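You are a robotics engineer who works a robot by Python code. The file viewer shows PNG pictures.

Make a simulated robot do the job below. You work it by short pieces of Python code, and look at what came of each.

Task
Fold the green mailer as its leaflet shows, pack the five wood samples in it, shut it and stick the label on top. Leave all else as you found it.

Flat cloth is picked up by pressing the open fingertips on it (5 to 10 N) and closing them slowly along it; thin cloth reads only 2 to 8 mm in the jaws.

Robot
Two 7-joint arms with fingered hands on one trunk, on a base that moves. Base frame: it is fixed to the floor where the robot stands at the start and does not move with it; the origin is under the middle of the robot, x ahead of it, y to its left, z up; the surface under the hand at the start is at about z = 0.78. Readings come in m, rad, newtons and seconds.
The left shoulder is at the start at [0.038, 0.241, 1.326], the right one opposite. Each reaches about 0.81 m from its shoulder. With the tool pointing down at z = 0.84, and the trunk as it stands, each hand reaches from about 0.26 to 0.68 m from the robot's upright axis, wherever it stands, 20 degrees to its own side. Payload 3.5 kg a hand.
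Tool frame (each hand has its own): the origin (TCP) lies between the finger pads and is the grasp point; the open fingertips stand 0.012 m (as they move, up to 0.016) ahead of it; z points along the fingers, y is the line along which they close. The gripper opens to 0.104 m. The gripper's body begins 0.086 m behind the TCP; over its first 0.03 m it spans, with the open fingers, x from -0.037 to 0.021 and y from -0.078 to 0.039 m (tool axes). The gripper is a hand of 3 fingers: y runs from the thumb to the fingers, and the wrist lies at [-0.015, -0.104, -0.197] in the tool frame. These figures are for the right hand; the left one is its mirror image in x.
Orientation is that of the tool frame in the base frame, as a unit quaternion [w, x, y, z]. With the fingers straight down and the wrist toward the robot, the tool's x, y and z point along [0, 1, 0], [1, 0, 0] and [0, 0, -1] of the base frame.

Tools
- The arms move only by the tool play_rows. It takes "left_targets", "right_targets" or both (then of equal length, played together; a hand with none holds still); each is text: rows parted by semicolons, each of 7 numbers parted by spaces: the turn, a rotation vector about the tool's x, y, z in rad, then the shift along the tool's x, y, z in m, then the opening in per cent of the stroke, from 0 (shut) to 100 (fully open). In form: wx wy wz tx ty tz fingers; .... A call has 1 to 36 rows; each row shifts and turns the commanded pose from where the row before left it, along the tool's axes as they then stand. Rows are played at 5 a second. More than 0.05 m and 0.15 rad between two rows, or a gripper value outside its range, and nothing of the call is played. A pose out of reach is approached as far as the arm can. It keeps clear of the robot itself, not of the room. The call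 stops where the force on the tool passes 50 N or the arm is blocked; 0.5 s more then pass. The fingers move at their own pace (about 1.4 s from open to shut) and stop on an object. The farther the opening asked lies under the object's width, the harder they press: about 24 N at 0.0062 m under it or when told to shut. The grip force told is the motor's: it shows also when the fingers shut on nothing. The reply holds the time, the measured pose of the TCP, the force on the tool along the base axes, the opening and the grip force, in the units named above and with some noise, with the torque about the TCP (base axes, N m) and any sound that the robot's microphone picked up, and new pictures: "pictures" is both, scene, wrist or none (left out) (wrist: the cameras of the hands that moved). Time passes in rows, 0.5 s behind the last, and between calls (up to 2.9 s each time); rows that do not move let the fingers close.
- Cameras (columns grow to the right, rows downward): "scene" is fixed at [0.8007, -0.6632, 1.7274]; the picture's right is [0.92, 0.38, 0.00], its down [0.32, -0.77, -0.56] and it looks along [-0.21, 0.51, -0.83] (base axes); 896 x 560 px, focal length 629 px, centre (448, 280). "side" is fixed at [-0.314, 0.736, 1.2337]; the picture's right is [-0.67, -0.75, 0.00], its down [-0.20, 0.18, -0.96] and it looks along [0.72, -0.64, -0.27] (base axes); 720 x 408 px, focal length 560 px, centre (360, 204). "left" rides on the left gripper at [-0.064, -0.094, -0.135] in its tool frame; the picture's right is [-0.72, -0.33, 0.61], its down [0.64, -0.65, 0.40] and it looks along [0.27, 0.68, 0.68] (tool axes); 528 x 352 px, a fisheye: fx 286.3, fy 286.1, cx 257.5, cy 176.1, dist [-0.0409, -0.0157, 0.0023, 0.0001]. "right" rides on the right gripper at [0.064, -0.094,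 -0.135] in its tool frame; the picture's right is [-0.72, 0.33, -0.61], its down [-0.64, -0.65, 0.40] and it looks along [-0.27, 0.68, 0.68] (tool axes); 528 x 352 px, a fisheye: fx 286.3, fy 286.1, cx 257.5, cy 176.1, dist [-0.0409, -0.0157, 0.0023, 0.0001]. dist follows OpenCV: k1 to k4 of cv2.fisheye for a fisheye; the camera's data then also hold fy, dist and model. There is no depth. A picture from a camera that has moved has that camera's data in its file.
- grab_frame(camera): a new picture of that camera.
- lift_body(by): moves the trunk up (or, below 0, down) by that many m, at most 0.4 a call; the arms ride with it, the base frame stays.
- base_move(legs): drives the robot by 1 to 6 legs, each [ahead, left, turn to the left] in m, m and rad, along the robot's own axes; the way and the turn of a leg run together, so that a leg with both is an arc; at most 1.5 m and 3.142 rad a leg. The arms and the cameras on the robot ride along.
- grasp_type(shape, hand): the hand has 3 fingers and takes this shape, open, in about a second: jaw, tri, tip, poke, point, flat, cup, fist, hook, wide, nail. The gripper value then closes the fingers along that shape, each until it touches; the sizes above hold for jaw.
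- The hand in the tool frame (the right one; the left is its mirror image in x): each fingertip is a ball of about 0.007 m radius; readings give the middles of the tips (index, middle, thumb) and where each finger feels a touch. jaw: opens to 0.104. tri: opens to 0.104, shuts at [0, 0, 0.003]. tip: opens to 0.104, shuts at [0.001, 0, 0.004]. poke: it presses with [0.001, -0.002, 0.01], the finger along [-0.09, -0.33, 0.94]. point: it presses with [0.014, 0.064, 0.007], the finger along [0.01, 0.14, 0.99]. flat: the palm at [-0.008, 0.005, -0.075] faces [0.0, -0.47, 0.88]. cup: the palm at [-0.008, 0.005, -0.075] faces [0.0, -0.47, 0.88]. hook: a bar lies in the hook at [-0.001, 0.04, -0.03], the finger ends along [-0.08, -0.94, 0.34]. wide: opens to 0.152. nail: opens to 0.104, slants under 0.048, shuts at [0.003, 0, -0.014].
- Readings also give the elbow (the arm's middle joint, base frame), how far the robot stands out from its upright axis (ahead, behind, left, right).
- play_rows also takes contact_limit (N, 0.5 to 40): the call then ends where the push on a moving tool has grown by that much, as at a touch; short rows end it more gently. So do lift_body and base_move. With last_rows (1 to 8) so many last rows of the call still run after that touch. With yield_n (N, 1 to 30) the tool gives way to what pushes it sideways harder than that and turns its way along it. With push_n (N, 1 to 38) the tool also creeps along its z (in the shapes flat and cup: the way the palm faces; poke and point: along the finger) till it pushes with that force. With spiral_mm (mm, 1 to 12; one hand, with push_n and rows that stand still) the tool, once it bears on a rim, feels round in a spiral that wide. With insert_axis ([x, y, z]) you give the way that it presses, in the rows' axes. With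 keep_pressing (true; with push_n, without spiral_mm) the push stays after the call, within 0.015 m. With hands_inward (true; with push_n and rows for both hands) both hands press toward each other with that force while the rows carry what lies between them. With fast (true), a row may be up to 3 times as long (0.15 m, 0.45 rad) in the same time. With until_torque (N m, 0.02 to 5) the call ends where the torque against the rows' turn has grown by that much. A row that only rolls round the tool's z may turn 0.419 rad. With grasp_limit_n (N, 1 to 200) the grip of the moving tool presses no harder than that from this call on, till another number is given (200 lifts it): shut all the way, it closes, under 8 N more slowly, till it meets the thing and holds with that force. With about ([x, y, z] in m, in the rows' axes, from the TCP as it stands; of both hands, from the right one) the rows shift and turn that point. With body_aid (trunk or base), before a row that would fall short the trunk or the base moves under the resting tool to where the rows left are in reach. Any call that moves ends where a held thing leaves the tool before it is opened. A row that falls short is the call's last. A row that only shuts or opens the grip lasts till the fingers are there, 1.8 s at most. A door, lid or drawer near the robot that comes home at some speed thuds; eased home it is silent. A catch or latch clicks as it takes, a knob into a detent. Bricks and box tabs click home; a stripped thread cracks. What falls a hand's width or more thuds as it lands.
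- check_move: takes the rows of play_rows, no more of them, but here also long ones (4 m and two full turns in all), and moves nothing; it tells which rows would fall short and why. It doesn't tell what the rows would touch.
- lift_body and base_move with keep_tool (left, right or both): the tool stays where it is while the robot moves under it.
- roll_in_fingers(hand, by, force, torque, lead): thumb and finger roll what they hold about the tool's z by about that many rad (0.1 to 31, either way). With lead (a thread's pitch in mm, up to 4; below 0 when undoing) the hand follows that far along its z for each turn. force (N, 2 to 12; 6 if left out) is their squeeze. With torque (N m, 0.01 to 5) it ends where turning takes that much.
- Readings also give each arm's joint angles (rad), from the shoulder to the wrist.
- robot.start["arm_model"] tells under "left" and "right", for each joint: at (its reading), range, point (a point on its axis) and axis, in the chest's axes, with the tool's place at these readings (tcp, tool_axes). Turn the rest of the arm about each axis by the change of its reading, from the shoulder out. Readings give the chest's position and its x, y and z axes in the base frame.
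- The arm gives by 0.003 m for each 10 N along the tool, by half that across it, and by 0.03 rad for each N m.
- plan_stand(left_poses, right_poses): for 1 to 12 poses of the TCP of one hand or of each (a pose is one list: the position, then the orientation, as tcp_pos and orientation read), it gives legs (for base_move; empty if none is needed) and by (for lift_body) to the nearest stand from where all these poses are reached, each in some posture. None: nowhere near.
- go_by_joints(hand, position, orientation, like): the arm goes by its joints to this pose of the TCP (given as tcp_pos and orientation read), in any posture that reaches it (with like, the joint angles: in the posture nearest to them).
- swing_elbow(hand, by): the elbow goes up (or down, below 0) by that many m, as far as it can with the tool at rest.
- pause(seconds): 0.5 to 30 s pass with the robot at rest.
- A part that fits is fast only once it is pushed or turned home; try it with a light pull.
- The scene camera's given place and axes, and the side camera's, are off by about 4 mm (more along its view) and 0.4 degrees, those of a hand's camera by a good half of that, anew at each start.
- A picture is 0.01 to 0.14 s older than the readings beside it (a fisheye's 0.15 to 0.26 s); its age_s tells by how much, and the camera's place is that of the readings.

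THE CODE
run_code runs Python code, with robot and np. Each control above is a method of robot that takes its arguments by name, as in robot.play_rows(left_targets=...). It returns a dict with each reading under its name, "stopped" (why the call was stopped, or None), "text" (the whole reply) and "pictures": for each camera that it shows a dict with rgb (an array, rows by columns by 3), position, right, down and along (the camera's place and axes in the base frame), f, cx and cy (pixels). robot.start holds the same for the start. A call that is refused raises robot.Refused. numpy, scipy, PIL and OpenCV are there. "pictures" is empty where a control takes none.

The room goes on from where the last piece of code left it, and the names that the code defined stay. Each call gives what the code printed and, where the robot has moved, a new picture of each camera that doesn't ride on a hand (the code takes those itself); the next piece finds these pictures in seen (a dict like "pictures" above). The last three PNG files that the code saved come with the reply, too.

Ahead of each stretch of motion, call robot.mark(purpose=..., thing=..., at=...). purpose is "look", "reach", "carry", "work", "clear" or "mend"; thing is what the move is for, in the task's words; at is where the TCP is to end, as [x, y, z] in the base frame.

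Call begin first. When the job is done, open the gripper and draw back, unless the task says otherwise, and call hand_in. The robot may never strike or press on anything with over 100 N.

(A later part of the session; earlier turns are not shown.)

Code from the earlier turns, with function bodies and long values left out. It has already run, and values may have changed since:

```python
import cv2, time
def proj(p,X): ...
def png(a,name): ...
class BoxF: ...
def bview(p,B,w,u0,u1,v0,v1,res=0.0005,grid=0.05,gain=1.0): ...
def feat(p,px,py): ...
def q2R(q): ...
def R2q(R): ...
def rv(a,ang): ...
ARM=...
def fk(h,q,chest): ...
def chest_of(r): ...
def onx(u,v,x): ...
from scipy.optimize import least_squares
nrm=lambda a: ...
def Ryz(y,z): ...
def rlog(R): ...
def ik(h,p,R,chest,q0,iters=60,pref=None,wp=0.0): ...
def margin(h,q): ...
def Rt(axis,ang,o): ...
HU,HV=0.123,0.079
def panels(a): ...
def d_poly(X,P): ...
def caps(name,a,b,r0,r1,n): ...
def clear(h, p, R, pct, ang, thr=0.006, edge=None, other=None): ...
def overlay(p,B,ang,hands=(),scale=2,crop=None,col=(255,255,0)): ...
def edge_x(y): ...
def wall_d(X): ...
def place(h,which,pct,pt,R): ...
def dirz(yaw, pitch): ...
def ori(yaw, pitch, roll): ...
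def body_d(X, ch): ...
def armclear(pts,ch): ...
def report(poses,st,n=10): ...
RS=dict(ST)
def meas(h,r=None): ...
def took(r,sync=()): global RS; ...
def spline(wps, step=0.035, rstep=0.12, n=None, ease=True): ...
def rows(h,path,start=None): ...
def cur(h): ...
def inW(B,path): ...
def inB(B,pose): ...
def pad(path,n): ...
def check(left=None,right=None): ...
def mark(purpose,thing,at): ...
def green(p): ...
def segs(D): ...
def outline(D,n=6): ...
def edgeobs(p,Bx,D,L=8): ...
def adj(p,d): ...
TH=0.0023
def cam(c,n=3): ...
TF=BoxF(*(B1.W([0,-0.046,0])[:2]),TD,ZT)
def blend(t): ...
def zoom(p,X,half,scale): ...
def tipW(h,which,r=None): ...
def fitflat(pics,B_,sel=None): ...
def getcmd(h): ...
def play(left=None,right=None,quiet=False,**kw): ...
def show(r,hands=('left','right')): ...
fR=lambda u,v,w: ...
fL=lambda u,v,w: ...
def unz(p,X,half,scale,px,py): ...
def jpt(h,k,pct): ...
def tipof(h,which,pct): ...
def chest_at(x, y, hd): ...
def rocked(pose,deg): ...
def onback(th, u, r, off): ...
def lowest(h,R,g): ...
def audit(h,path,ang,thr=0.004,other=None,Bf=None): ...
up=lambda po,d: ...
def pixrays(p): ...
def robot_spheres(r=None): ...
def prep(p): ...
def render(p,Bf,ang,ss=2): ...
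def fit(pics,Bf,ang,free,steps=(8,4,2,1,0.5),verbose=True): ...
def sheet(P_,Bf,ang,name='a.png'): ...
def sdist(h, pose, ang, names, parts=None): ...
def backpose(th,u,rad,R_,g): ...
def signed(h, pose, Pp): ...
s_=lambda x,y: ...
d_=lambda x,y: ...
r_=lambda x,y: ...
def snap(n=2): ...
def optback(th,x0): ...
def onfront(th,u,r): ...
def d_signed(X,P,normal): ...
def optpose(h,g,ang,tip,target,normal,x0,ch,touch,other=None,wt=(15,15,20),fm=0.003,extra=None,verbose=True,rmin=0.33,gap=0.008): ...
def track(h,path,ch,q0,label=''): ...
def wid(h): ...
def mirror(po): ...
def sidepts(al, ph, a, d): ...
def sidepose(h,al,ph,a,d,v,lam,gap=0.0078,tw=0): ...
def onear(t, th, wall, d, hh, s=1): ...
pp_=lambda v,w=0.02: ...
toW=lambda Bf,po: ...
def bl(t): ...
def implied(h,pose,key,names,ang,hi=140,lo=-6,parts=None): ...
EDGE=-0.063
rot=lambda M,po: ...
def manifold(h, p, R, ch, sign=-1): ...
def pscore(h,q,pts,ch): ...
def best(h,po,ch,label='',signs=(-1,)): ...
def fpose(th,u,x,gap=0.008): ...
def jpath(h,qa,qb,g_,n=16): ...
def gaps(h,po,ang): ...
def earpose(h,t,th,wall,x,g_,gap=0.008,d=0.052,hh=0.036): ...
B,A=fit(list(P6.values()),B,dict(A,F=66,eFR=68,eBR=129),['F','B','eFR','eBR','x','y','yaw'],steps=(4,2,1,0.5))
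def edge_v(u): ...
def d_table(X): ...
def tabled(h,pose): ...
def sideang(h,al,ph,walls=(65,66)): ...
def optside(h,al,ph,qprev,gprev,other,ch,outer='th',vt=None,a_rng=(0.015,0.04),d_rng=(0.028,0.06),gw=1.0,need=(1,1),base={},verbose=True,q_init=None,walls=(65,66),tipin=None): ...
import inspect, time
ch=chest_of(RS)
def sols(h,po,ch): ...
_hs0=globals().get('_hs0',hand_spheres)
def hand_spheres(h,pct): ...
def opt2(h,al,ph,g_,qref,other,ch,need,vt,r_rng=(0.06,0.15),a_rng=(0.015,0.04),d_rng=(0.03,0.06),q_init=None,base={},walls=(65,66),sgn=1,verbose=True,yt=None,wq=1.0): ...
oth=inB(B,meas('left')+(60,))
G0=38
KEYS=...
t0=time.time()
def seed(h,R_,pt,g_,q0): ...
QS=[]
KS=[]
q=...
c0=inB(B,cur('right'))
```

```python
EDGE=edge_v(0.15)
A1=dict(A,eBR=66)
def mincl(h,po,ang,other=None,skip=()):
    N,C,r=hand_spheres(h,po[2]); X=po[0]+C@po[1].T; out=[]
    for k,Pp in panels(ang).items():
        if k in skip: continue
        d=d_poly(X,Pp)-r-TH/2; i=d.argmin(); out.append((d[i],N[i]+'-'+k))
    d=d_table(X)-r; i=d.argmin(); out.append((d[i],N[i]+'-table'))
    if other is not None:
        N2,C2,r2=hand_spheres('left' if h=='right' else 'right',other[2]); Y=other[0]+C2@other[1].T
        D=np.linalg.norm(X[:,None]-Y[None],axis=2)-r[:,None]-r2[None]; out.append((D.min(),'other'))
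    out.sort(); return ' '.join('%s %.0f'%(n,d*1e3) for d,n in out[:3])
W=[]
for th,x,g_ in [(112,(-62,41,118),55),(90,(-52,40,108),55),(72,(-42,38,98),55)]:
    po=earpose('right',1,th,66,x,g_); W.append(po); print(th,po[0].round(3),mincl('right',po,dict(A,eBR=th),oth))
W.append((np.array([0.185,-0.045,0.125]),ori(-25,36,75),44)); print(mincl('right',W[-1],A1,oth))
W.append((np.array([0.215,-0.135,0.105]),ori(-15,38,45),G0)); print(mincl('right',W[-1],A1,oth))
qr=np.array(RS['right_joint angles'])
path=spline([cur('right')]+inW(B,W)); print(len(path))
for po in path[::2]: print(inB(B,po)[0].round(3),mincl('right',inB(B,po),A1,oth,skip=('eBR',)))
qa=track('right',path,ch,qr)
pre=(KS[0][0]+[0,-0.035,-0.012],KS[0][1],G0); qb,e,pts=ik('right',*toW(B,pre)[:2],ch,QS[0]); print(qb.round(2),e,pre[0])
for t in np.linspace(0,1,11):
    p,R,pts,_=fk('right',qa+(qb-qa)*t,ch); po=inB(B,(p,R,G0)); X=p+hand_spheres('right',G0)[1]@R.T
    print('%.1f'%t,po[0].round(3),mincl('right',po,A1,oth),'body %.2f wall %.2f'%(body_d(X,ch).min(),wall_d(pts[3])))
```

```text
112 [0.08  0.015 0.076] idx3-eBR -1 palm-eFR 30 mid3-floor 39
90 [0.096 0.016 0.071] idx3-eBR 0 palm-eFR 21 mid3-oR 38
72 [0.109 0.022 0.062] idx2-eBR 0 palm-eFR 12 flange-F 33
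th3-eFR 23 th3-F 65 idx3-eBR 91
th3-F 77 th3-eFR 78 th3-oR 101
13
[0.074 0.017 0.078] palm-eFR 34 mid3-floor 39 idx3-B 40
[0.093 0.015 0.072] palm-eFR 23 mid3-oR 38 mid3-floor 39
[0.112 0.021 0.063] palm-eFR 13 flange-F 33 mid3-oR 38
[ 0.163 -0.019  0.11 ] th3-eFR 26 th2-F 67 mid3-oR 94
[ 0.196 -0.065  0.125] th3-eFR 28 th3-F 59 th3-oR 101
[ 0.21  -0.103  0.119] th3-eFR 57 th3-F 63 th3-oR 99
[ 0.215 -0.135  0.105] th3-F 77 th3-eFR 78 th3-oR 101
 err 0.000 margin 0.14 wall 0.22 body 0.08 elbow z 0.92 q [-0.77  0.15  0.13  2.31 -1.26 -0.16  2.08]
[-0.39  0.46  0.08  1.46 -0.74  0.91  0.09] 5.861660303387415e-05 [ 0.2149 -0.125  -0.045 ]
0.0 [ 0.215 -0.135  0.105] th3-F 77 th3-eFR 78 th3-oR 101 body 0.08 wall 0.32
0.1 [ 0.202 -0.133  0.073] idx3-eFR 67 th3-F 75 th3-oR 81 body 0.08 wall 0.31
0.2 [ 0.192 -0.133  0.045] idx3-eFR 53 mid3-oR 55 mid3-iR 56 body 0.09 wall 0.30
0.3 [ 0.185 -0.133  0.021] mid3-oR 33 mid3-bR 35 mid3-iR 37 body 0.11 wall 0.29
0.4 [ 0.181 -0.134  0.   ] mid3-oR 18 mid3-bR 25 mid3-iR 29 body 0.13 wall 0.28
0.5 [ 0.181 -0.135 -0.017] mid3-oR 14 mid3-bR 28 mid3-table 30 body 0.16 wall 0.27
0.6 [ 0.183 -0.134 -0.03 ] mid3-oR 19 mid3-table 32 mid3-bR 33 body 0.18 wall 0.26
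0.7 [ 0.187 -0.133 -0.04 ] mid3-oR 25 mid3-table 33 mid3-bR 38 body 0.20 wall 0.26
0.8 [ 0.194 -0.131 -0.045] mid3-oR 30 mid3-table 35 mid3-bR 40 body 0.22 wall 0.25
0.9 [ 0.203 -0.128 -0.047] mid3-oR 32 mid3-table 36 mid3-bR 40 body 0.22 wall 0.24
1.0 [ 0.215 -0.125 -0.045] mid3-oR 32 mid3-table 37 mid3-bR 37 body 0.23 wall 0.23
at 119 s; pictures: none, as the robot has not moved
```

```python
def mind(h,po,ang):
    N,C,r=hand_spheres(h,po[2]); X=po[0]+C@po[1].T
    return min(min((d_poly(X,Pp)-r-TH/2).min() for Pp in panels(ang).values()),(d_table(X)-r).min())
for pe,oe in [((0.2,-0.10,0.125),(-35,50,70)),((0.21,-0.12,0.12),(-40,55,60)),((0.2,-0.10,0.13),(-40,45,50)),((0.22,-0.11,0.11),(-45,50,40))]:
    Wt=W[:3]+[(np.array([0.165,-0.025,0.118]),ori(-35,42,85),48),(np.array(pe),ori(*oe),G0)]
    path=spline([cur('right')]+inW(B,Wt)); qa=track('right',path,ch,qr,str(oe)); print('   min clear %.3f'%min(mind('right',inB(B,po),dict(A1,eBR=134)) for po in path[1:]))
    for dp in ([0,-0.045,-0.012],[0,-0.06,-0.01]):
        pre=(KS[0][0]+dp,KS[0][1],G0); qb,e,pts=ik('right',*toW(B,pre)[:2],ch,QS[0]); ds=[];bs=[]
        for t in np.linspace(0,1,13):
            p,R,pts,_=fk('right',qa+(qb-qa)*t,ch); ds.append(mind('right',inB(B,(p,R,G0)),A1)); bs.append(body_d(p+hand_spheres('right',G0)[1]@R.T,ch).min())
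        print('   ',dp,(np.array(ds)*1e3).round(),'body %.2f'%min(bs))
```

```text
(-35, 50, 70) err 0.001 margin 0.01 wall 0.22 body 0.08 elbow z 0.92 q [-0.56  0.5   0.09  2.5  -0.06 -0.8   1.33]
   min clear 0.015
    [0, -0.045, -0.012] [59. 57. 64. 62. 46. 31. 17.  6. 11. 12. -3. 10. 40.] body 0.12
    [0, -0.06, -0.01] [59. 58. 64. 63. 47. 33. 21. 14. 20. 13.  7. 22. 52.] body 0.12
(-40, 55, 60) err 0.000 margin 0.03 wall 0.22 body 0.08 elbow z 0.92 q [-0.64  0.45  0.27  2.49  0.37 -0.68  0.77]
   min clear 0.015
    [0, -0.045, -0.012] [78. 88. 82. 67. 54. 42. 30. 20. 13. 19.  3.  8. 40.] body 0.12
    [0, -0.06, -0.01] [78. 88. 83. 69. 56. 44. 34. 26. 22. 26. 12. 21. 52.] body 0.12
(-40, 45, 50) err 0.000 margin 0.13 wall 0.22 body 0.08 elbow z 0.92 q [-0.64  0.49  0.26  2.35  0.68 -0.34  0.45]
   min clear 0.012
    [0, -0.045, -0.012] [67. 77. 79. 66. 54. 44. 34. 24. 15. 17. 10.  9. 40.] body 0.13
    [0, -0.06, -0.01] [67. 77. 79. 67. 56. 46. 37. 29. 23. 27. 18. 22. 52.] body 0.13
(-45, 50, 40) err 0.000 margin 0.16 wall 0.13 body 0.08 elbow z 0.92 q [-0.77  0.89  0.24  2.22  1.22 -0.06 -0.02]
   min clear 0.012
    [0, -0.045, -0.012] [71. 84. 72. 65. 60. 53. 45. 37. 29. 28. 19. 17. 40.] body 0.16
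    [0, -0.06, -0.01] [71. 84. 73. 66. 62. 55. 49. 42. 37. 38. 28. 29. 52.] body 0.16
at 119 s; pictures: none, as the robot has not moved
```

```python
for pe,oe in [((0.195,-0.075,0.125),(-30,38,70)),((0.2,-0.09,0.12),(-35,38,65)),((0.19,-0.085,0.125),(-45,38,65)),((0.2,-0.1,0.115),(-25,35,72))]:
    Wt=W[:3]+[(np.array([0.16,-0.02,0.115]),ori(-36,38,85),48),(np.array(pe),ori(*oe),G0)]
    path=spline([cur('right')]+inW(B,Wt)); qa=track('right',path,ch,qr,str(oe)); print('   min clear %.3f'%min(mind('right',inB(B,po),dict(A1,eBR=134)) for po in path[1:]))
    for dp in ([0,-0.055,-0.006],):
        pre=(KS[0][0]+dp,KS[0][1],G0); qb,e,pts=ik('right',*toW(B,pre)[:2],ch,QS[0]); ds=[];bs=[]
        for t in np.linspace(0,1,13):
            p,R,pts,_=fk('right',qa+(qb-qa)*t,ch); ds.append(mind('right',inB(B,(p,R,G0)),A1)); bs.append(body_d(p+hand_spheres('right',G0)[1]@R.T,ch).min())
        print('   ',dp,(np.array(ds)*1e3).round(),'body %.2f'%min(bs))
```

```text
(-30, 38, 70) err 0.000 margin 0.12 wall 0.23 body 0.08 elbow z 0.92 q [-0.52  0.48 -0.02  2.39 -0.41 -0.62  1.73]
   min clear 0.015
    [0, -0.055, -0.006] [37. 32. 38. 47. 32. 20. 16. 22. 16.  1.  4. 24. 46.] body 0.12
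(-35, 38, 65) err 0.000 margin 0.17 wall 0.22 body 0.08 elbow z 0.92 q [-0.62  0.49  0.09  2.35 -0.23 -0.38  1.53]
   min clear 0.016
    [0, -0.055, -0.006] [49. 50. 58. 53. 42. 33. 29. 32. 22. 11. 11. 26. 46.] body 0.12
(-45, 38, 65) err 0.000 margin 0.19 wall 0.22 body 0.08 elbow z 0.92 q [-0.58  0.5   0.18  2.31  0.5  -0.33  0.84]
   min clear 0.016
    [0, -0.055, -0.006] [47. 53. 67. 62. 50. 39. 28. 19. 17. 26. 14. 19. 46.] body 0.13
(-25, 35, 72) err 0.000 margin 0.13 wall 0.23 body 0.07 elbow z 0.92 q [-0.62  0.48 -0.08  2.38 -0.75 -0.64  2.09]
   min clear 0.014
    [0, -0.055, -0.006] [45. 39. 45. 39. 37. 31. 18.  4. -3.  8. 20. 33. 46.] body 0.10
at 119 s; pictures: none, as the robot has not moved
```

```python
for pe,oe in [((0.215,-0.125,0.11),(-35,42,62)),((0.225,-0.12,0.10),(-35,42,68)),((0.21,-0.125,0.11),(-45,42,65))]:
    Wt=W[:3]+[(np.array([0.168,-0.03,0.115]),ori(-38,39,85),48),(np.array(pe),ori(*oe),G0)]
    path=spline([cur('right')]+inW(B,Wt)); qa=track('right',path,ch,qr,str(oe)); print('   min clear %.3f'%min(mind('right',inB(B,po),dict(A1,eBR=134)) for po in path[1:]))
    for dp in ([0,-0.06,-0.006],):
        pre=(KS[0][0]+dp,KS[0][1],G0); qb,e,pts=ik('right',*toW(B,pre)[:2],ch,QS[0]); ds=[];bs=[]
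        for t in np.linspace(0,1,13):
            p,R,pts,_=fk('right',qa+(qb-qa)*t,ch); ds.append(mind('right',inB(B,(p,R,G0)),A1)); bs.append(body_d(p+hand_spheres('right',G0)[1]@R.T,ch).min())
        print('   ',dp,(np.array(ds)*1e3).round(),'body %.2f'%min(bs))
    check(right=path)
```

```text
(-35, 42, 62) err 0.000 margin 0.14 wall 0.22 body 0.08 elbow z 0.92 q [-0.77  0.48  0.19  2.37 -0.13 -0.29  1.38]
   min clear 0.013
    [0, -0.06, -0.006] [78. 82. 80. 71. 62. 56. 51. 38. 27. 23. 23. 34. 51.] body 0.11
every row is in reach
right fingertips at the last pose, as now bent (base frame): [[0.337, -0.543, 0.908], [0.336, -0.556, 0.897], [0.255, -0.505, 0.87]]
(-35, 42, 68) err 0.000 margin 0.14 wall 0.22 body 0.08 elbow z 0.92 q [-0.73  0.46  0.19  2.35 -0.09 -0.36  1.41]
   min clear 0.013
    [0, -0.06, -0.006] [80. 85. 74. 64. 56. 50. 47. 35. 24. 19. 20. 32. 51.] body 0.13
every row is in reach
right fingertips at the last pose, as now bent (base frame): [[0.343, -0.556, 0.895], [0.341, -0.568, 0.883], [0.262, -0.511, 0.864]]
(-45, 42, 65) err 0.000 margin 0.17 wall 0.21 body 0.08 elbow z 0.92 q [-0.75  0.51  0.27  2.33  0.63 -0.27  0.7 ]
   min clear 0.016
    [0, -0.06, -0.006] [78. 89. 82. 69. 59. 50. 43. 39. 38. 32. 24. 27. 51.] body 0.13
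every row is in reach
right fingertips at the last pose, as now bent (base frame): [[0.339, -0.532, 0.906], [0.339, -0.545, 0.895], [0.251, -0.506, 0.872]]
at 119 s; pictures: scene, side
```

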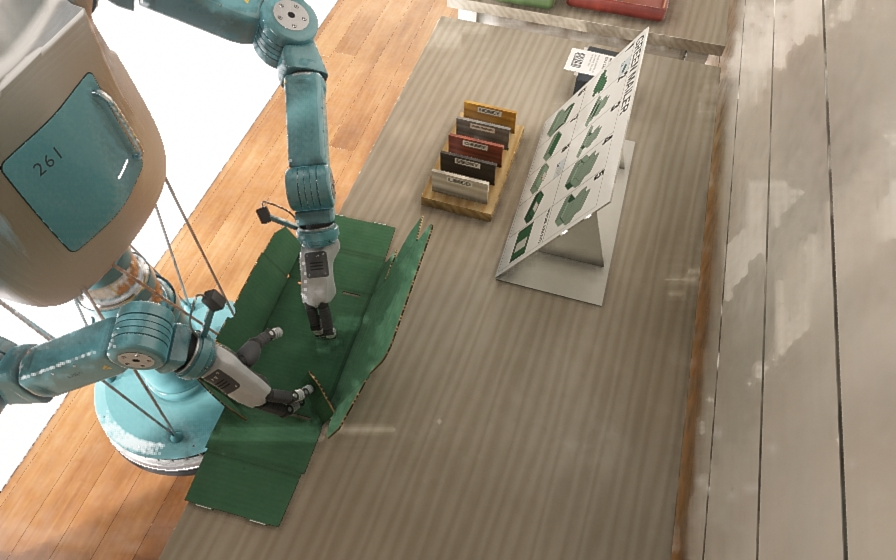

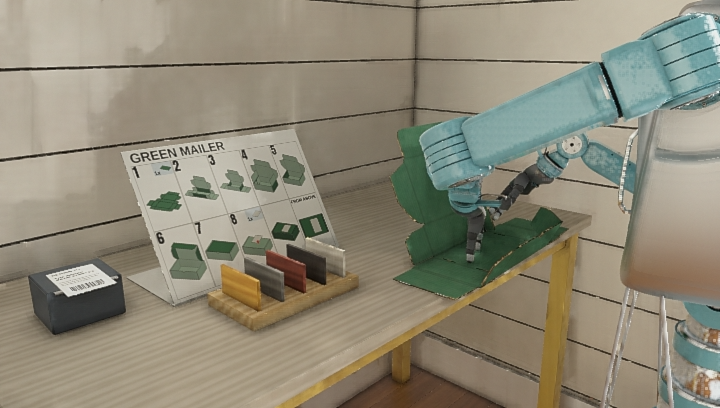

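```python
Wt=W[:3]+[(np.array([0.168,-0.03,0.115]),ori(-38,39,85),48),(np.array([0.222,-0.125,0.105]),ori(-37,44,68),G0)]
path=spline([cur('right')]+inW(B,Wt)); print(len(path))
mark('clear','green mailer (back right ear)',path[-1][0])
r=play(right=path)
P=snap(1); B,A=fit(P,B,dict(A,eBR=66),['eBR','eFR','B','F','x','y','yaw']); sheet(P,B,A)
```

```text
12
t 122.0 stopped: None
  left p [ 0.3957 -0.2347  0.7943] dcmd mm [ 1.9 -3.5 12.2] drot [-0.001 -0.001  0.002] F [1.6, -0.3, 21.9] T [0.34, 0.21, -0.01] w 0.0577 0.4
     q [1.216, 0.374, -1.655, 1.456, 1.127, -0.628, 0.031] elbow [0.2027, 0.0825, 1.0806] wall 0.94
  right p [ 0.296  -0.5354  0.8867] dcmd mm [0.2 0.1 2. ] drot [-0.001  0.001  0.007] F [0.8, 0.3, 0.2] T [-0.02, -0.01, -0.03] w 0.0569 0.1
     q [-0.777, 0.597, 0.173, 2.388, -0.213, -0.408, 1.602] elbow [-0.1502, -0.6977, 1.0379] wall 0.19
  * left_touch : [None, [0.0092, 0.0348, 0.0123], [-0.0028, -0.0405, 0.012]]
     rel [None, array([-1.8, -0.5,  8.2]), array([-4. , -3.3,  9.2])]
Traceback (most recent call last):
  File "code87", line 6, in <module>
    P=snap(1); B,A=fit(P,B,dict(A,eBR=66),['eBR','eFR','B','F','x','y','yaw']); sheet(P,B,A)
                   ~~~^^^^^^^^^^^^^^^^^^^^^^^^^^^^^^^^^^^^^^^^^^^^^^^^^^^^^^^^
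  File "code38", line 43, in fit
    pre=[prep(p) for p in pics]; ang=dict(ang); st=dict(ang,x=0.,y=0.,yaw=0.)
         ~~~~^^^
  File "code38", line 23, in prep
    a=cv2.GaussianBlur(p['rgb'].astype(np.float32),(0,0),0.6)+3
                       ~^^^^^^^
TypeError: string indices must be integers, not 'str'
at 122 s; pictures: scene, side
```

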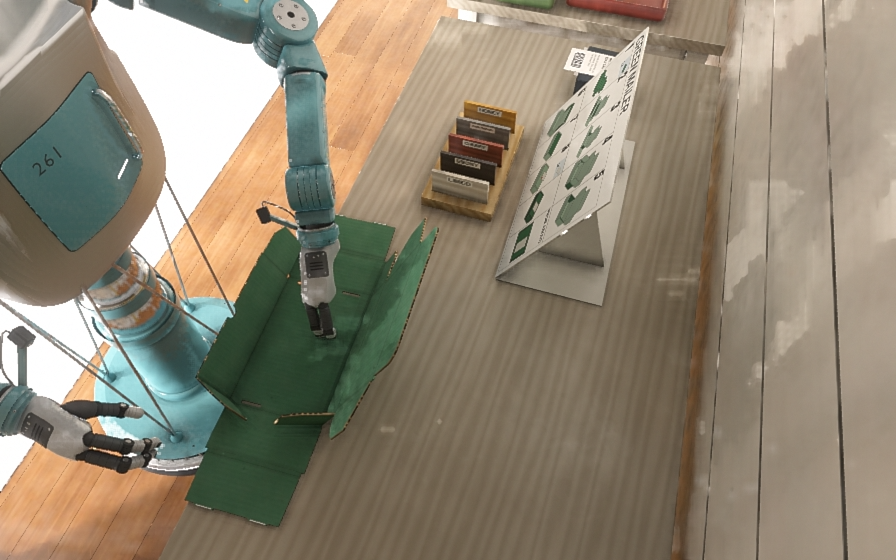

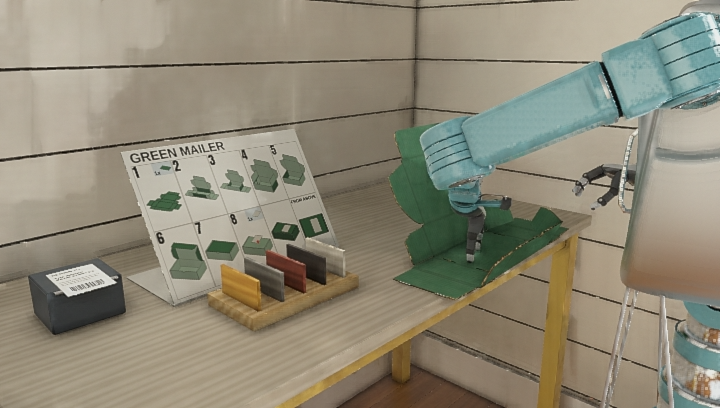

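```python
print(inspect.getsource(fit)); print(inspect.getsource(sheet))
B,A=fit(list(P.values()),B,dict(A,eBR=66,B=64),['eBR','eFR','B','F','x','y','yaw']); sheet(P,B,A)
```

```text
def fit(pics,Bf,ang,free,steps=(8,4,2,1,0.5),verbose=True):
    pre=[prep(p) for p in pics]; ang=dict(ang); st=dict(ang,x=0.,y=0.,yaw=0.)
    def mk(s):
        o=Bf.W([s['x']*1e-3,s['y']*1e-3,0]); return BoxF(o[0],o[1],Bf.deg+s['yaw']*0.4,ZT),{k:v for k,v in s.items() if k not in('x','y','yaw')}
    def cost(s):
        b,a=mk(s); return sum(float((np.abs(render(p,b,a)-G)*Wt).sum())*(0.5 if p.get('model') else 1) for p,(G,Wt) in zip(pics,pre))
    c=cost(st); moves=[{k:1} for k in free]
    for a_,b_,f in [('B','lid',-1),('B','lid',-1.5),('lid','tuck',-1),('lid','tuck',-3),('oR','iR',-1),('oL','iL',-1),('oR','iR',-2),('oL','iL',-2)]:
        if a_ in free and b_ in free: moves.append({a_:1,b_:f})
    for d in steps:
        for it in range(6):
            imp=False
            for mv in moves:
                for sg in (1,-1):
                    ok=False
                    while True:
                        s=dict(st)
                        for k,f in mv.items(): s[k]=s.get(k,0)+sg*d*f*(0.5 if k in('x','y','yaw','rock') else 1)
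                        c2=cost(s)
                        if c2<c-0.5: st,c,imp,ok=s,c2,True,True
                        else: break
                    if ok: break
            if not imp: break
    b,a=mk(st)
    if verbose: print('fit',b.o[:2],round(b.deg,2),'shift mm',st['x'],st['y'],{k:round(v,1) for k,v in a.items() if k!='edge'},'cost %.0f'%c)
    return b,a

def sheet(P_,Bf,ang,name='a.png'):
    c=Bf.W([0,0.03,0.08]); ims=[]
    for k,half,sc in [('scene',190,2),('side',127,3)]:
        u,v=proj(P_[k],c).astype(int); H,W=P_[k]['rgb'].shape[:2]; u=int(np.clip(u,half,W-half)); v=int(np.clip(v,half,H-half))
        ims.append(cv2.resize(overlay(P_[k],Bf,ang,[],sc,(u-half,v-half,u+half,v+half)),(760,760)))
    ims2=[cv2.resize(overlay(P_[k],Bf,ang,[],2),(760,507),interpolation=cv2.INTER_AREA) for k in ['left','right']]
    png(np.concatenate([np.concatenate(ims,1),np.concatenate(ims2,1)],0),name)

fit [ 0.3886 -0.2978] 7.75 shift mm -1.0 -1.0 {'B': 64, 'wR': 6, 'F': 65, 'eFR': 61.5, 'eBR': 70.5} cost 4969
at 122 s; pictures: a.png
```

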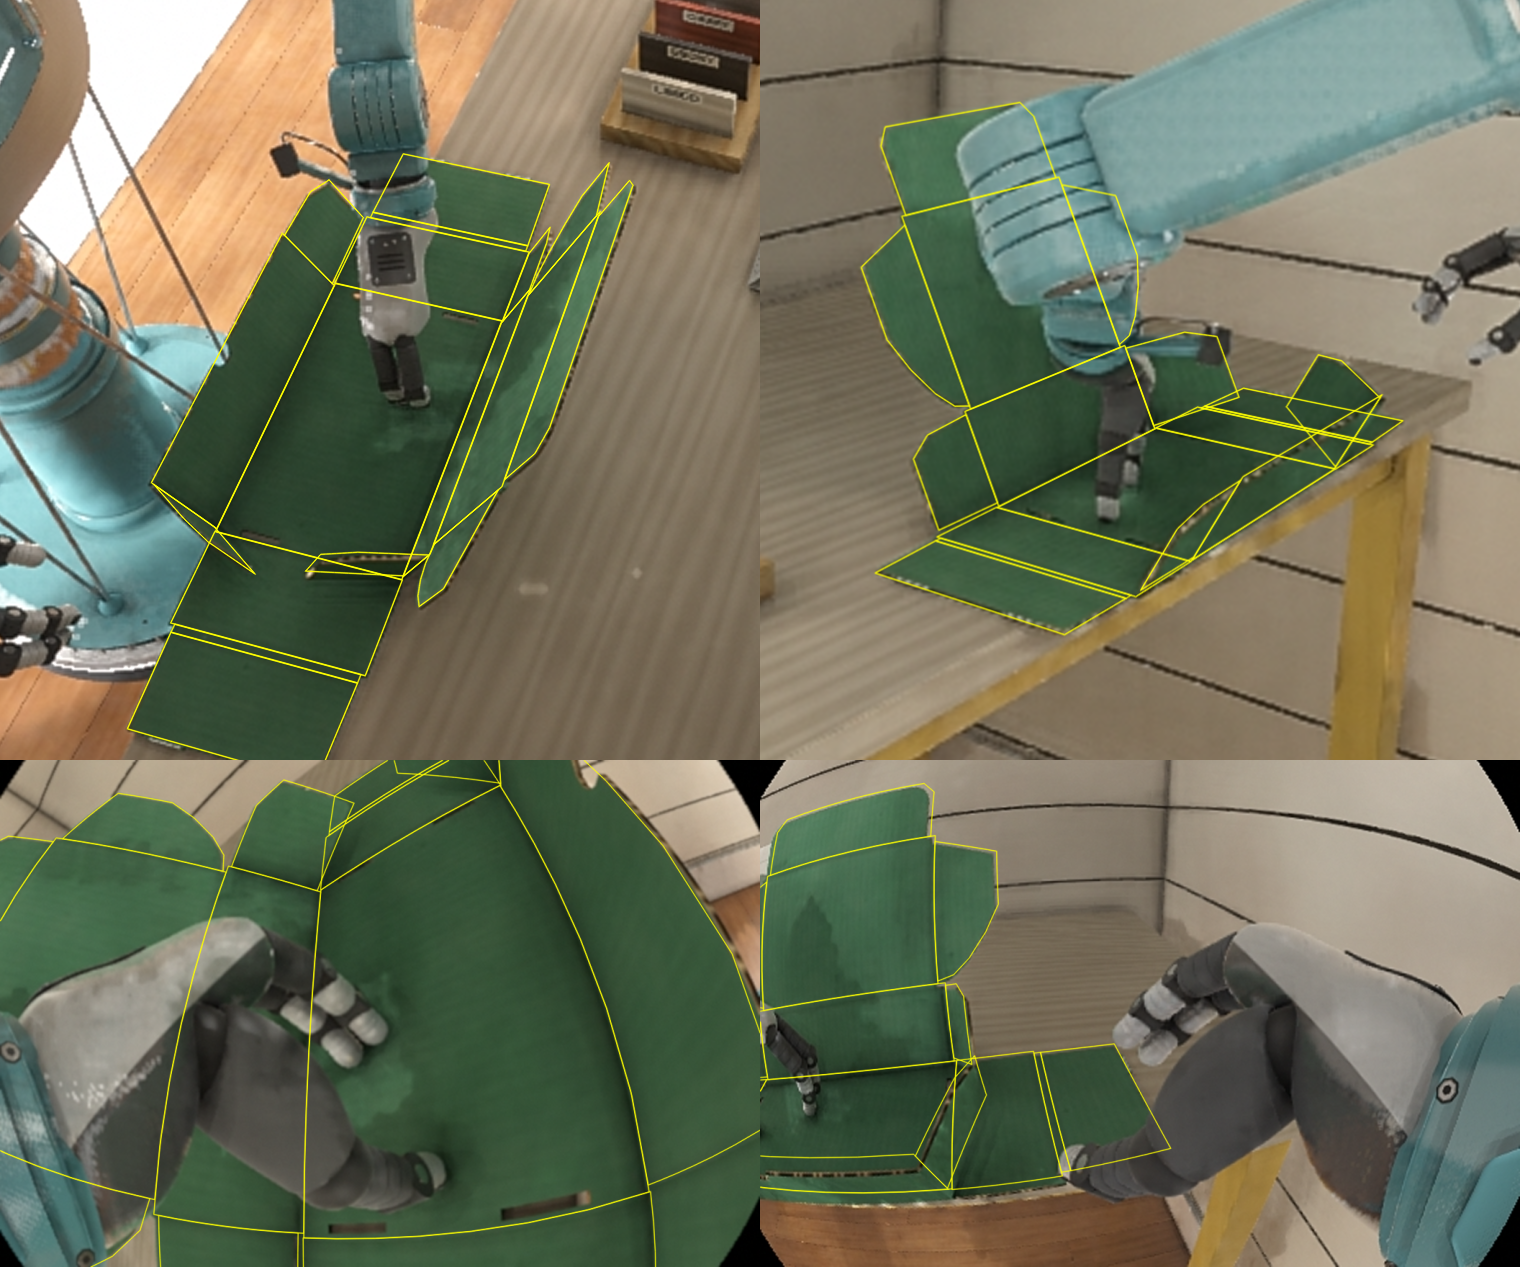

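```python
qa=np.array(RS['right_joint angles']); ch=chest_of(RS)
for dp in ([0,-0.05,-0.006],[0,-0.06,-0.006]):
    pre=(KS[0][0]+dp,KS[0][1],G0); qb,e,pts=ik('right',*toW(B,pre)[:2],ch,QS[0]); ds=[];bs=[];ws=[]
    for t in np.linspace(0,1,13):
        p,R,pts,_=fk('right',qa+(qb-qa)*t,ch); ds.append(mind('right',inB(B,(p,R,G0)),A)); bs.append(body_d(p+hand_spheres('right',G0)[1]@R.T,ch).min()); ws.append(wall_d(pts[3]))
    print('   ',dp,(np.array(ds)*1e3).round(),'body %.2f wall %.2f'%(min(bs),min(ws)),qb.round(2))
```

```text
[0, -0.05, -0.006] [83. 87. 81. 70. 60. 53. 45. 32. 21. 15. 15. 25. 42.] body 0.12 wall 0.19 [-0.45  0.46  0.1   1.51 -0.74  0.91  0.08]
    [0, -0.06, -0.006] [83. 87. 82. 72. 63. 56. 45. 33. 24. 20. 23. 34. 51.] body 0.12 wall 0.19 [-0.47  0.45  0.11  1.52 -0.73  0.92  0.06]
at 122 s; pictures: none, as the robot has not moved
```

```python
pw=toW(B,pre); mark('reach','green mailer (right side wall)',pw[0])
r=took(robot.go_by_joints(hand='right',position=[float(x) for x in pw[0]],orientation=[float(x) for x in R2q(pw[1])],like=[float(x) for x in qb]))
getcmd('right'); show(r)
P=snap(2); B,A=fit(list(P.values()),B,A,['x','y','yaw']); sheet(P,B,A)
im=overlay(P['right'],B,A,[],3)
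E=np.array([TF.W([u,0,0]) for u in np.linspace(-0.3,0.5,60)]); 
for x in E:
    u,v=proj(P['right'],x); cv2.circle(im,(int((u+.5)*3),int((v+.5)*3)),2,(255,0,0),-1)
png(im,'b.png')
```

```text
t 124.2 stopped: None
  left p [ 0.3957 -0.2347  0.7943] dcmd mm [ 1.9 -3.5 12.2] drot [-0.001 -0.001  0.002] F [0.6, -1.5, 21.4] T [0.36, 0.22, -0.05] w 0.0576 0.2
     q [1.218, 0.375, -1.655, 1.461, 1.126, -0.632, 0.035] elbow [0.205, 0.0806, 1.0807] wall 0.93
  right p [ 0.27   -0.5307  0.7409] dcmd mm [ 1.2 -0.   0.7] drot [-0.004 -0.004  0.   ] F [1.0, -1.2, 0.0] T [-0.03, -0.02, -0.01] w 0.0572 0.2
     q [-0.48, 0.454, 0.108, 1.536, -0.728, 0.906, 0.059] elbow [-0.1085, -0.6543, 0.976] wall 0.23
  * left_touch : [None, [0.0096, 0.0347, 0.0126], [-0.0027, -0.0416, 0.0116]]
     rel [None, array([-1.4, -0.6,  8.5]), array([-3.9, -4.4,  8.8])]
fit [ 0.3886 -0.2978] 7.75 shift mm 0.0 0.0 {'B': 64, 'wR': 6, 'F': 65, 'eFR': 61.5, 'eBR': 70.5} cost 4594
at 124 s; pictures: scene, side, a.png, b.png
```

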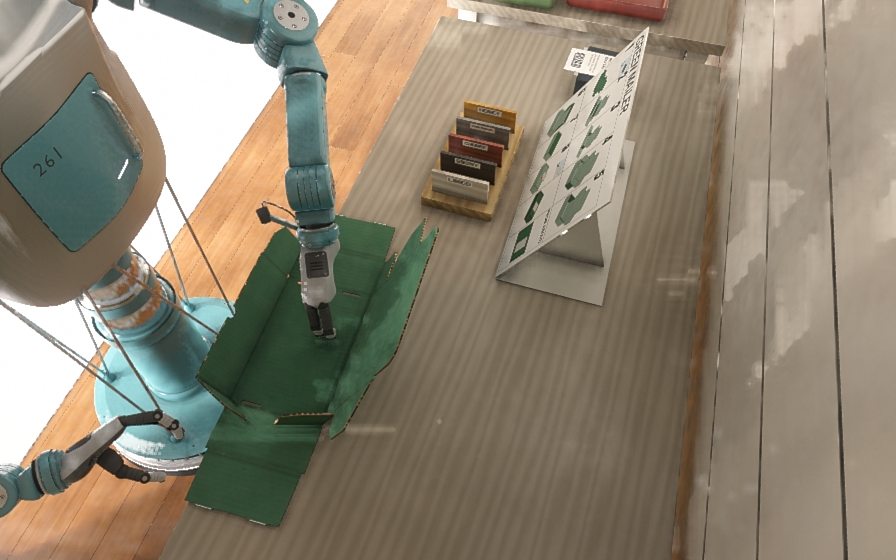

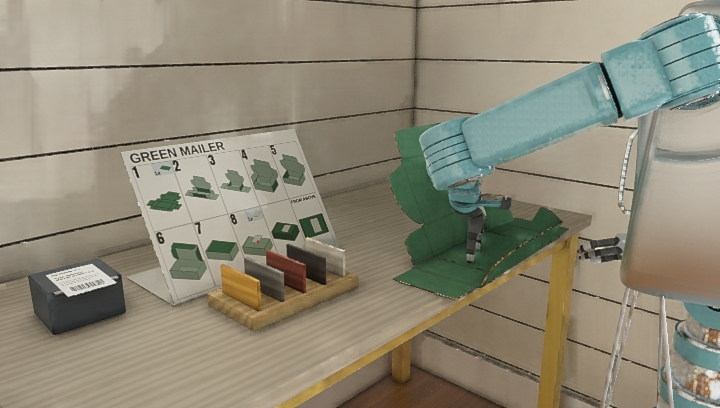

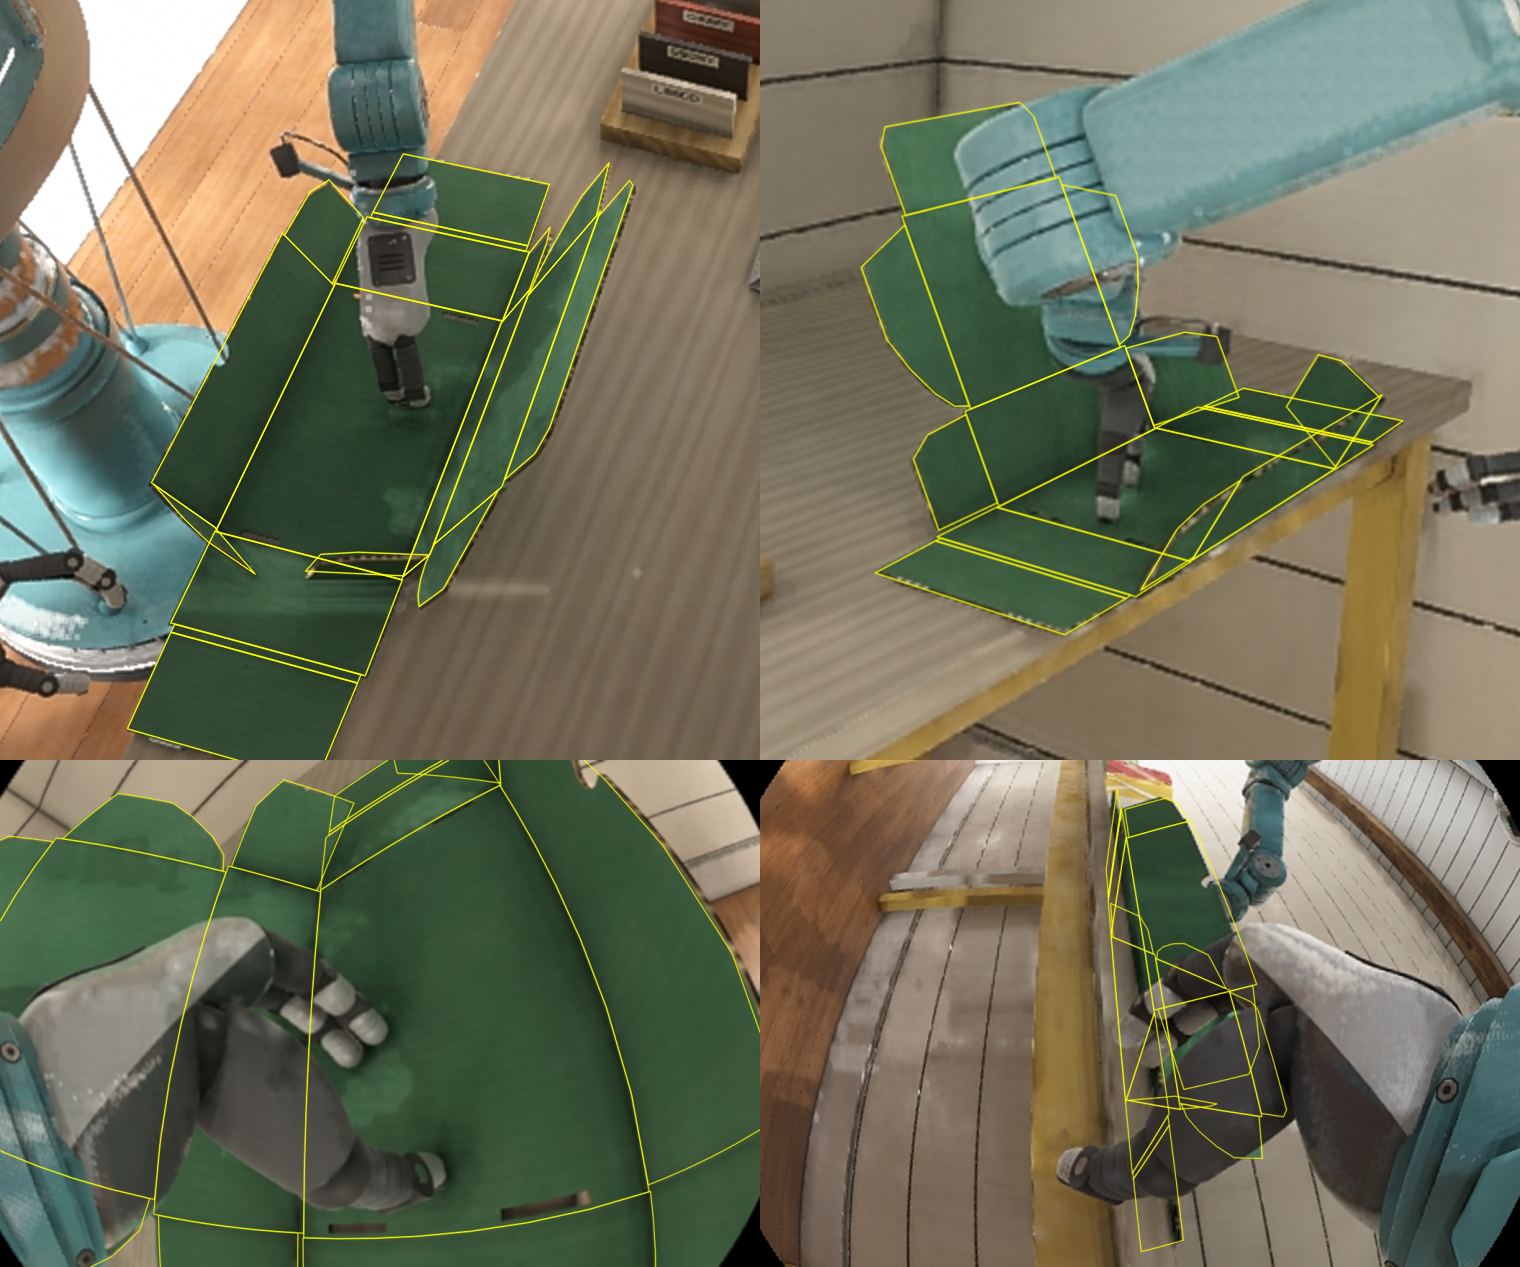

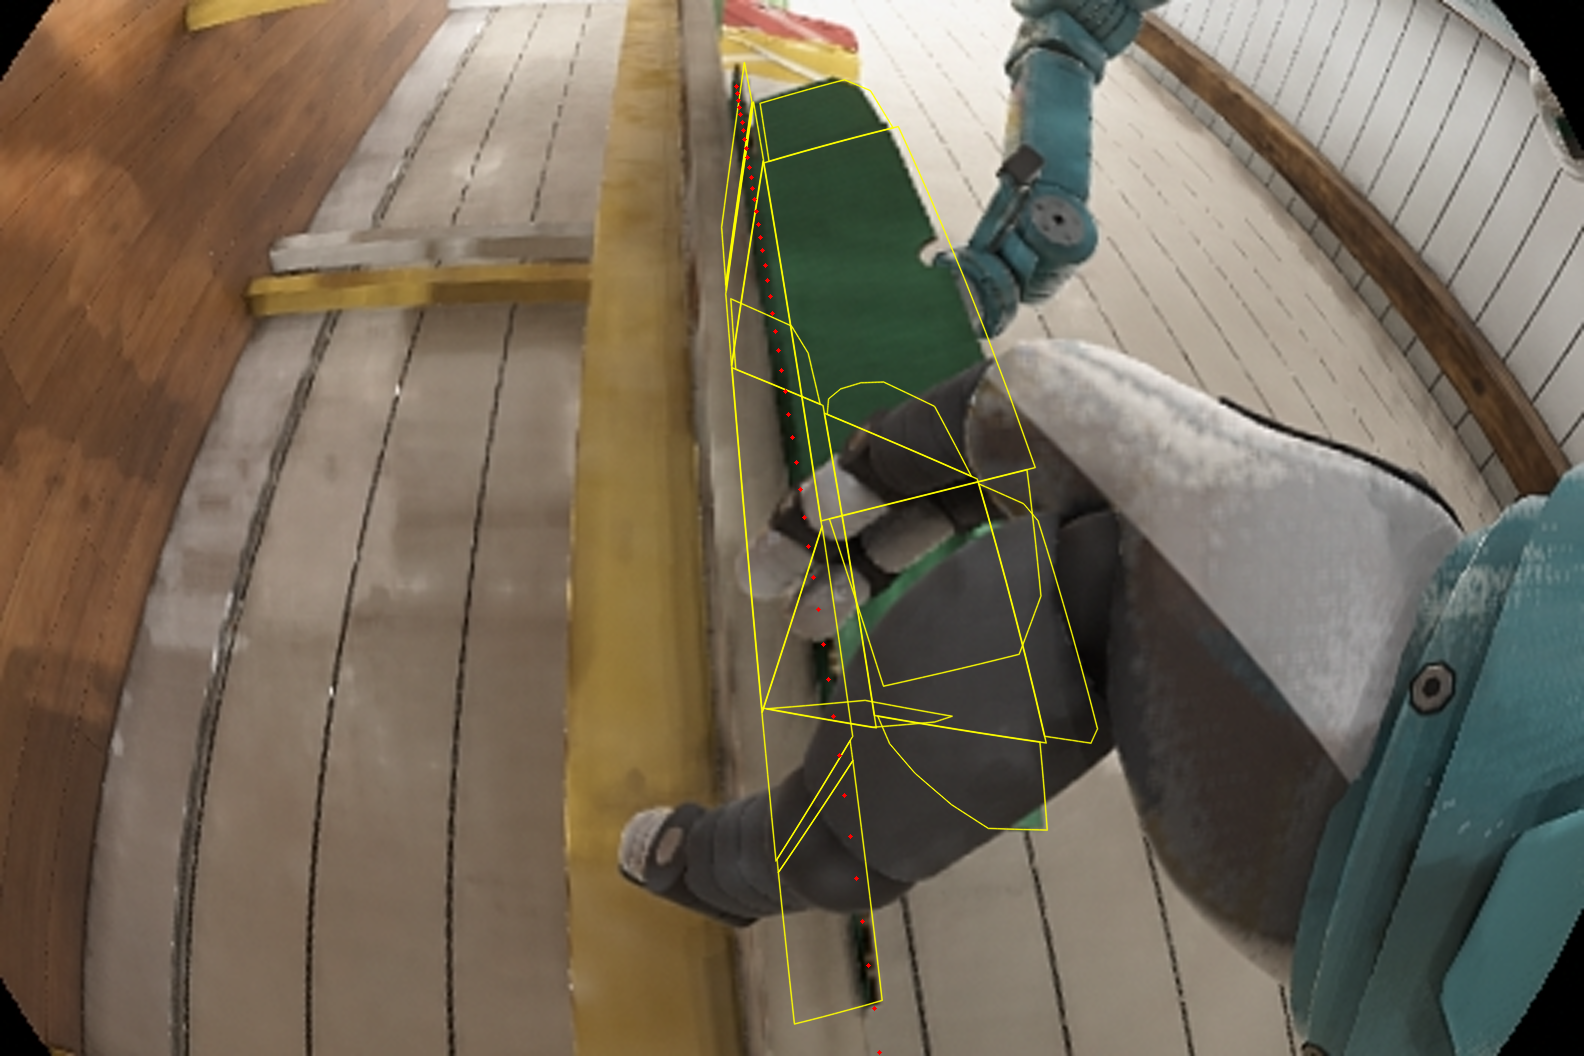

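```python
def zv(p,X,half,sc,pts=(),ang=None,Bf=None):
    u,v=proj(p,X).astype(int); H,W_=p['rgb'].shape[:2]; u=int(np.clip(u,half,W_-half)); v=int(np.clip(v,half,H-half))
    if ang is None: im=cv2.resize(p['rgb'][v-half:v+half,u-half:u+half],None,fx=sc,fy=sc,interpolation=cv2.INTER_CUBIC)
    else: im=overlay(p,Bf or B,ang,[],sc,(u-half,v-half,u+half,v+half))
    im=np.ascontiguousarray(im)
    for x in pts:
        a,b=proj(p,x); cv2.circle(im,(int((a-u+half+.5)*sc),int((b-v+half+.5)*sc)),2,(255,0,0),-1)
    return im
Sc1=cam('scene',4); Sd1=cam('side',4)
tp=[tipW('right',k) for k in('idx','mid','th')]
a=zv(Sc1,B.W([0.22,-0.09,0]),75,6,list(E)+tp,A); b=zv(Sd1,B.W([0.22,-0.09,0]),50,9,list(E)+tp,A)
png(np.concatenate([a,b],1),'a.png')
```

```text
at 124 s; pictures: a.png
```

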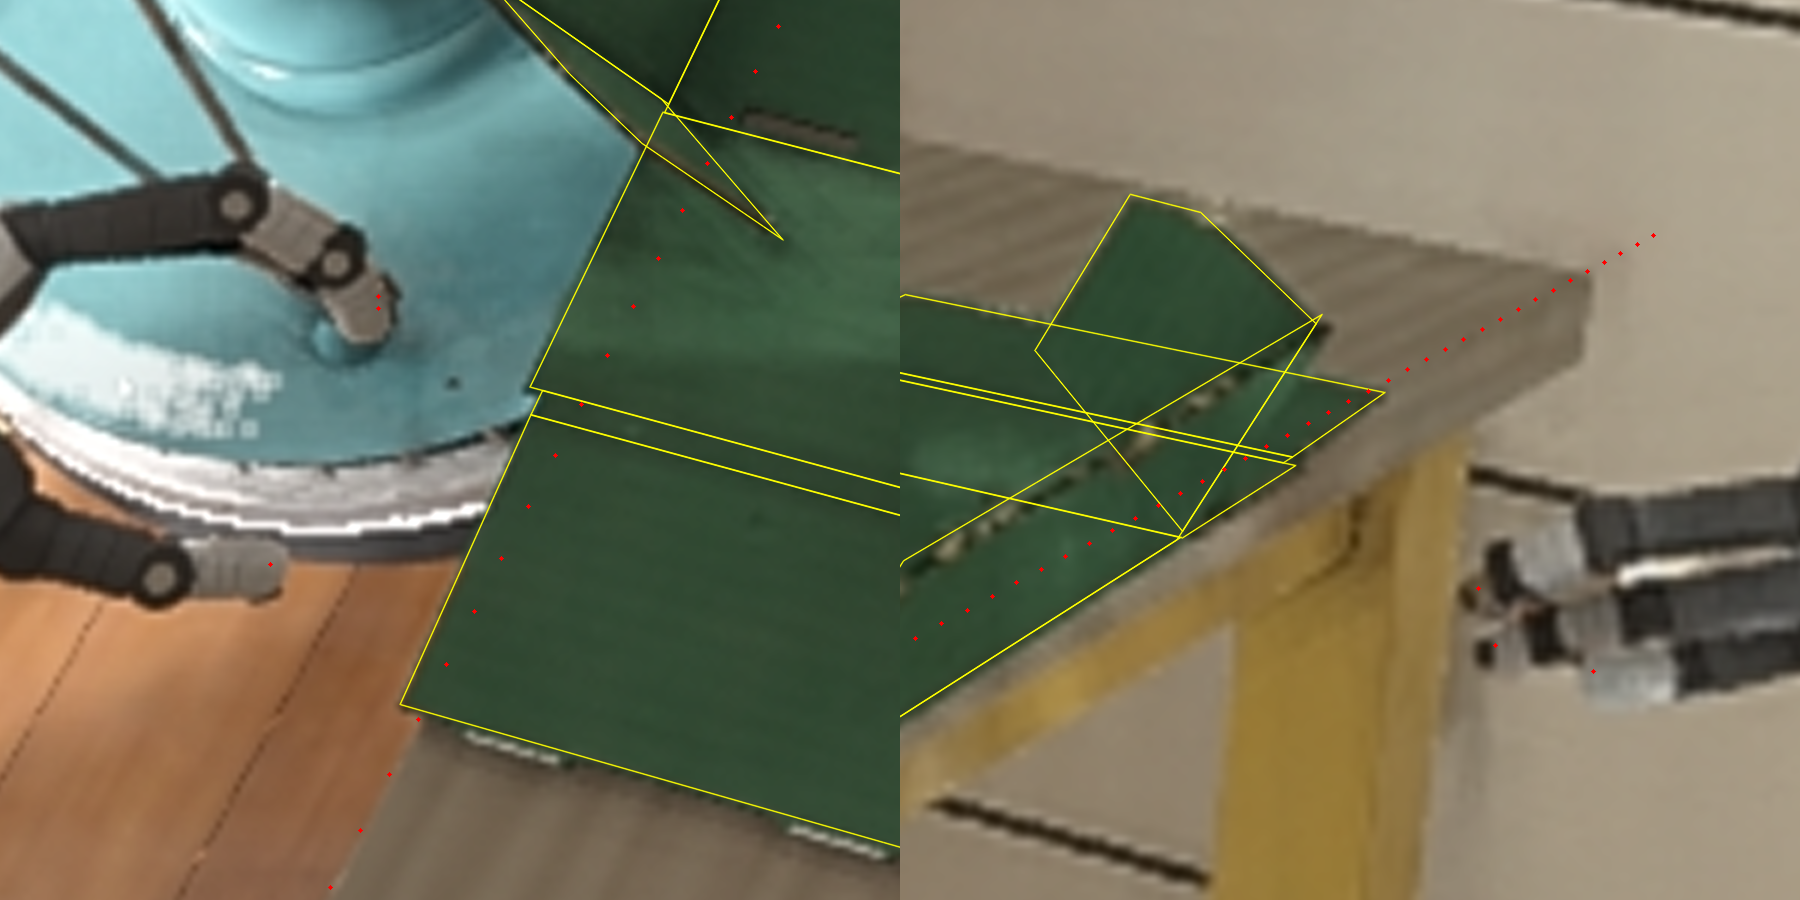

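```python
sh=lambda po,d:(po[0]+np.array(d,float),po[1],po[2])
Wl=[sh(KS[0],[0,-0.012,-0.007]),sh(KS[0],[0,0.0015,-0.003]),sh(KS[1],[0,0.001,0]),KS[2],KS[3]]
path=spline([cur('right')]+inW(B,Wl),step=0.014); print(len(path))
def al_of(h,po,ph=0):
    # the wall angle at which the hand touches the straight side wall
    s=1 if h=='right' else -1; N,C,r=hand_spheres(h,po[2]); X=(po[0]+C@po[1].T)*[s,1,1]
    m=(X[:,1]>-0.0795)&(X[:,1]<0.08); 
    if not m.any(): return None
    rad=np.hypot(X[:,0]-HU,X[:,2]-0.001); a=np.degrees(np.arctan2(X[:,2]-0.001,X[:,0]-HU)+np.arcsin(np.clip((r+TH/2)/rad,0,1))); a[~m|(rad>0.165)]=-99; i=a.argmax(); return N[i],round(a[i],1),round(rad[i],3)
for po in path:
    b=inB(B,po); N,C,r=hand_spheres('right',G0); X=b[0]+C@b[1].T; d=d_table(X)-r
    print(b[0].round(3),'mid',(b[0]+b[1]@tipof('right','mid',G0)).round(4),'table',N[d.argmin()],round(d.min()*1e3,1),al_of('right',b))
check(right=path)
```

```text
16
[ 0.215 -0.142 -0.04 ] mid [ 0.187  -0.1285 -0.0178] table mid3 55.1 None
[ 0.215 -0.133 -0.04 ] mid [ 0.1871 -0.1199 -0.018 ] table mid3 46.5 None
[ 0.215 -0.124 -0.04 ] mid [ 0.1871 -0.1106 -0.0181] table mid3 37.1 None
[ 0.215 -0.114 -0.04 ] mid [ 0.1872 -0.1001 -0.0181] table mid3 26.6 None
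[ 0.215 -0.102 -0.04 ] mid [ 0.1872 -0.0884 -0.0181] table mid3 15.0 None
[ 0.215 -0.089 -0.036] mid [ 0.1873 -0.0753 -0.0144] table mid3 1.8 ('mid3', np.float64(-4.6), np.float64(0.064))
[ 0.213 -0.087 -0.029] mid [ 0.1849 -0.0745 -0.0076] table mid3 1.5 ('mid3', np.float64(1.9), np.float64(0.061))
[ 0.213 -0.085 -0.021] mid [ 0.1848 -0.074   0.0012] table mid3 1.2 ('mid3', np.float64(10.3), np.float64(0.061))
[ 0.224 -0.085 -0.013] mid [ 0.1973 -0.0727  0.0104] table mid3 4.6 ('mid3', np.float64(18.0), np.float64(0.074))
[ 0.24  -0.084 -0.004] mid [ 0.2141 -0.0718  0.0197] table idx3 8.8 ('mid3', np.float64(20.2), np.float64(0.092))
[ 0.25  -0.083  0.004] mid [ 0.225  -0.0699  0.0294] table th3 7.6 ('mid3', np.float64(23.0), np.float64(0.105))
[ 0.252 -0.08   0.013] mid [ 0.2265 -0.0682  0.0389] table th3 3.2 ('mid3', np.float64(28.7), np.float64(0.11))
[ 0.253 -0.076  0.023] mid [ 0.227  -0.0665  0.0482] table th3 -2.0 ('mid3', np.float64(32.4), np.float64(0.115))
[ 0.254 -0.073  0.031] mid [ 0.2274 -0.0644  0.0572] table th3 4.8 ('mid3', np.float64(37.0), np.float64(0.12))
[ 0.254 -0.069  0.04 ] mid [ 0.2277 -0.0623  0.0658] table th3 13.7 ('mid3', np.float64(39.8), np.float64(0.126))
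[ 0.255 -0.066  0.048] mid [ 0.2279 -0.0601  0.0742] table th3 22.4 ('mid2', np.float64(43.5), np.float64(0.132))
every row is in reach
right fingertips at the last pose, as now bent (base frame): [[0.352, -0.527, 0.841], [0.36, -0.532, 0.854], [0.368, -0.589, 0.808]]
at 124 s; pictures: scene, side
```

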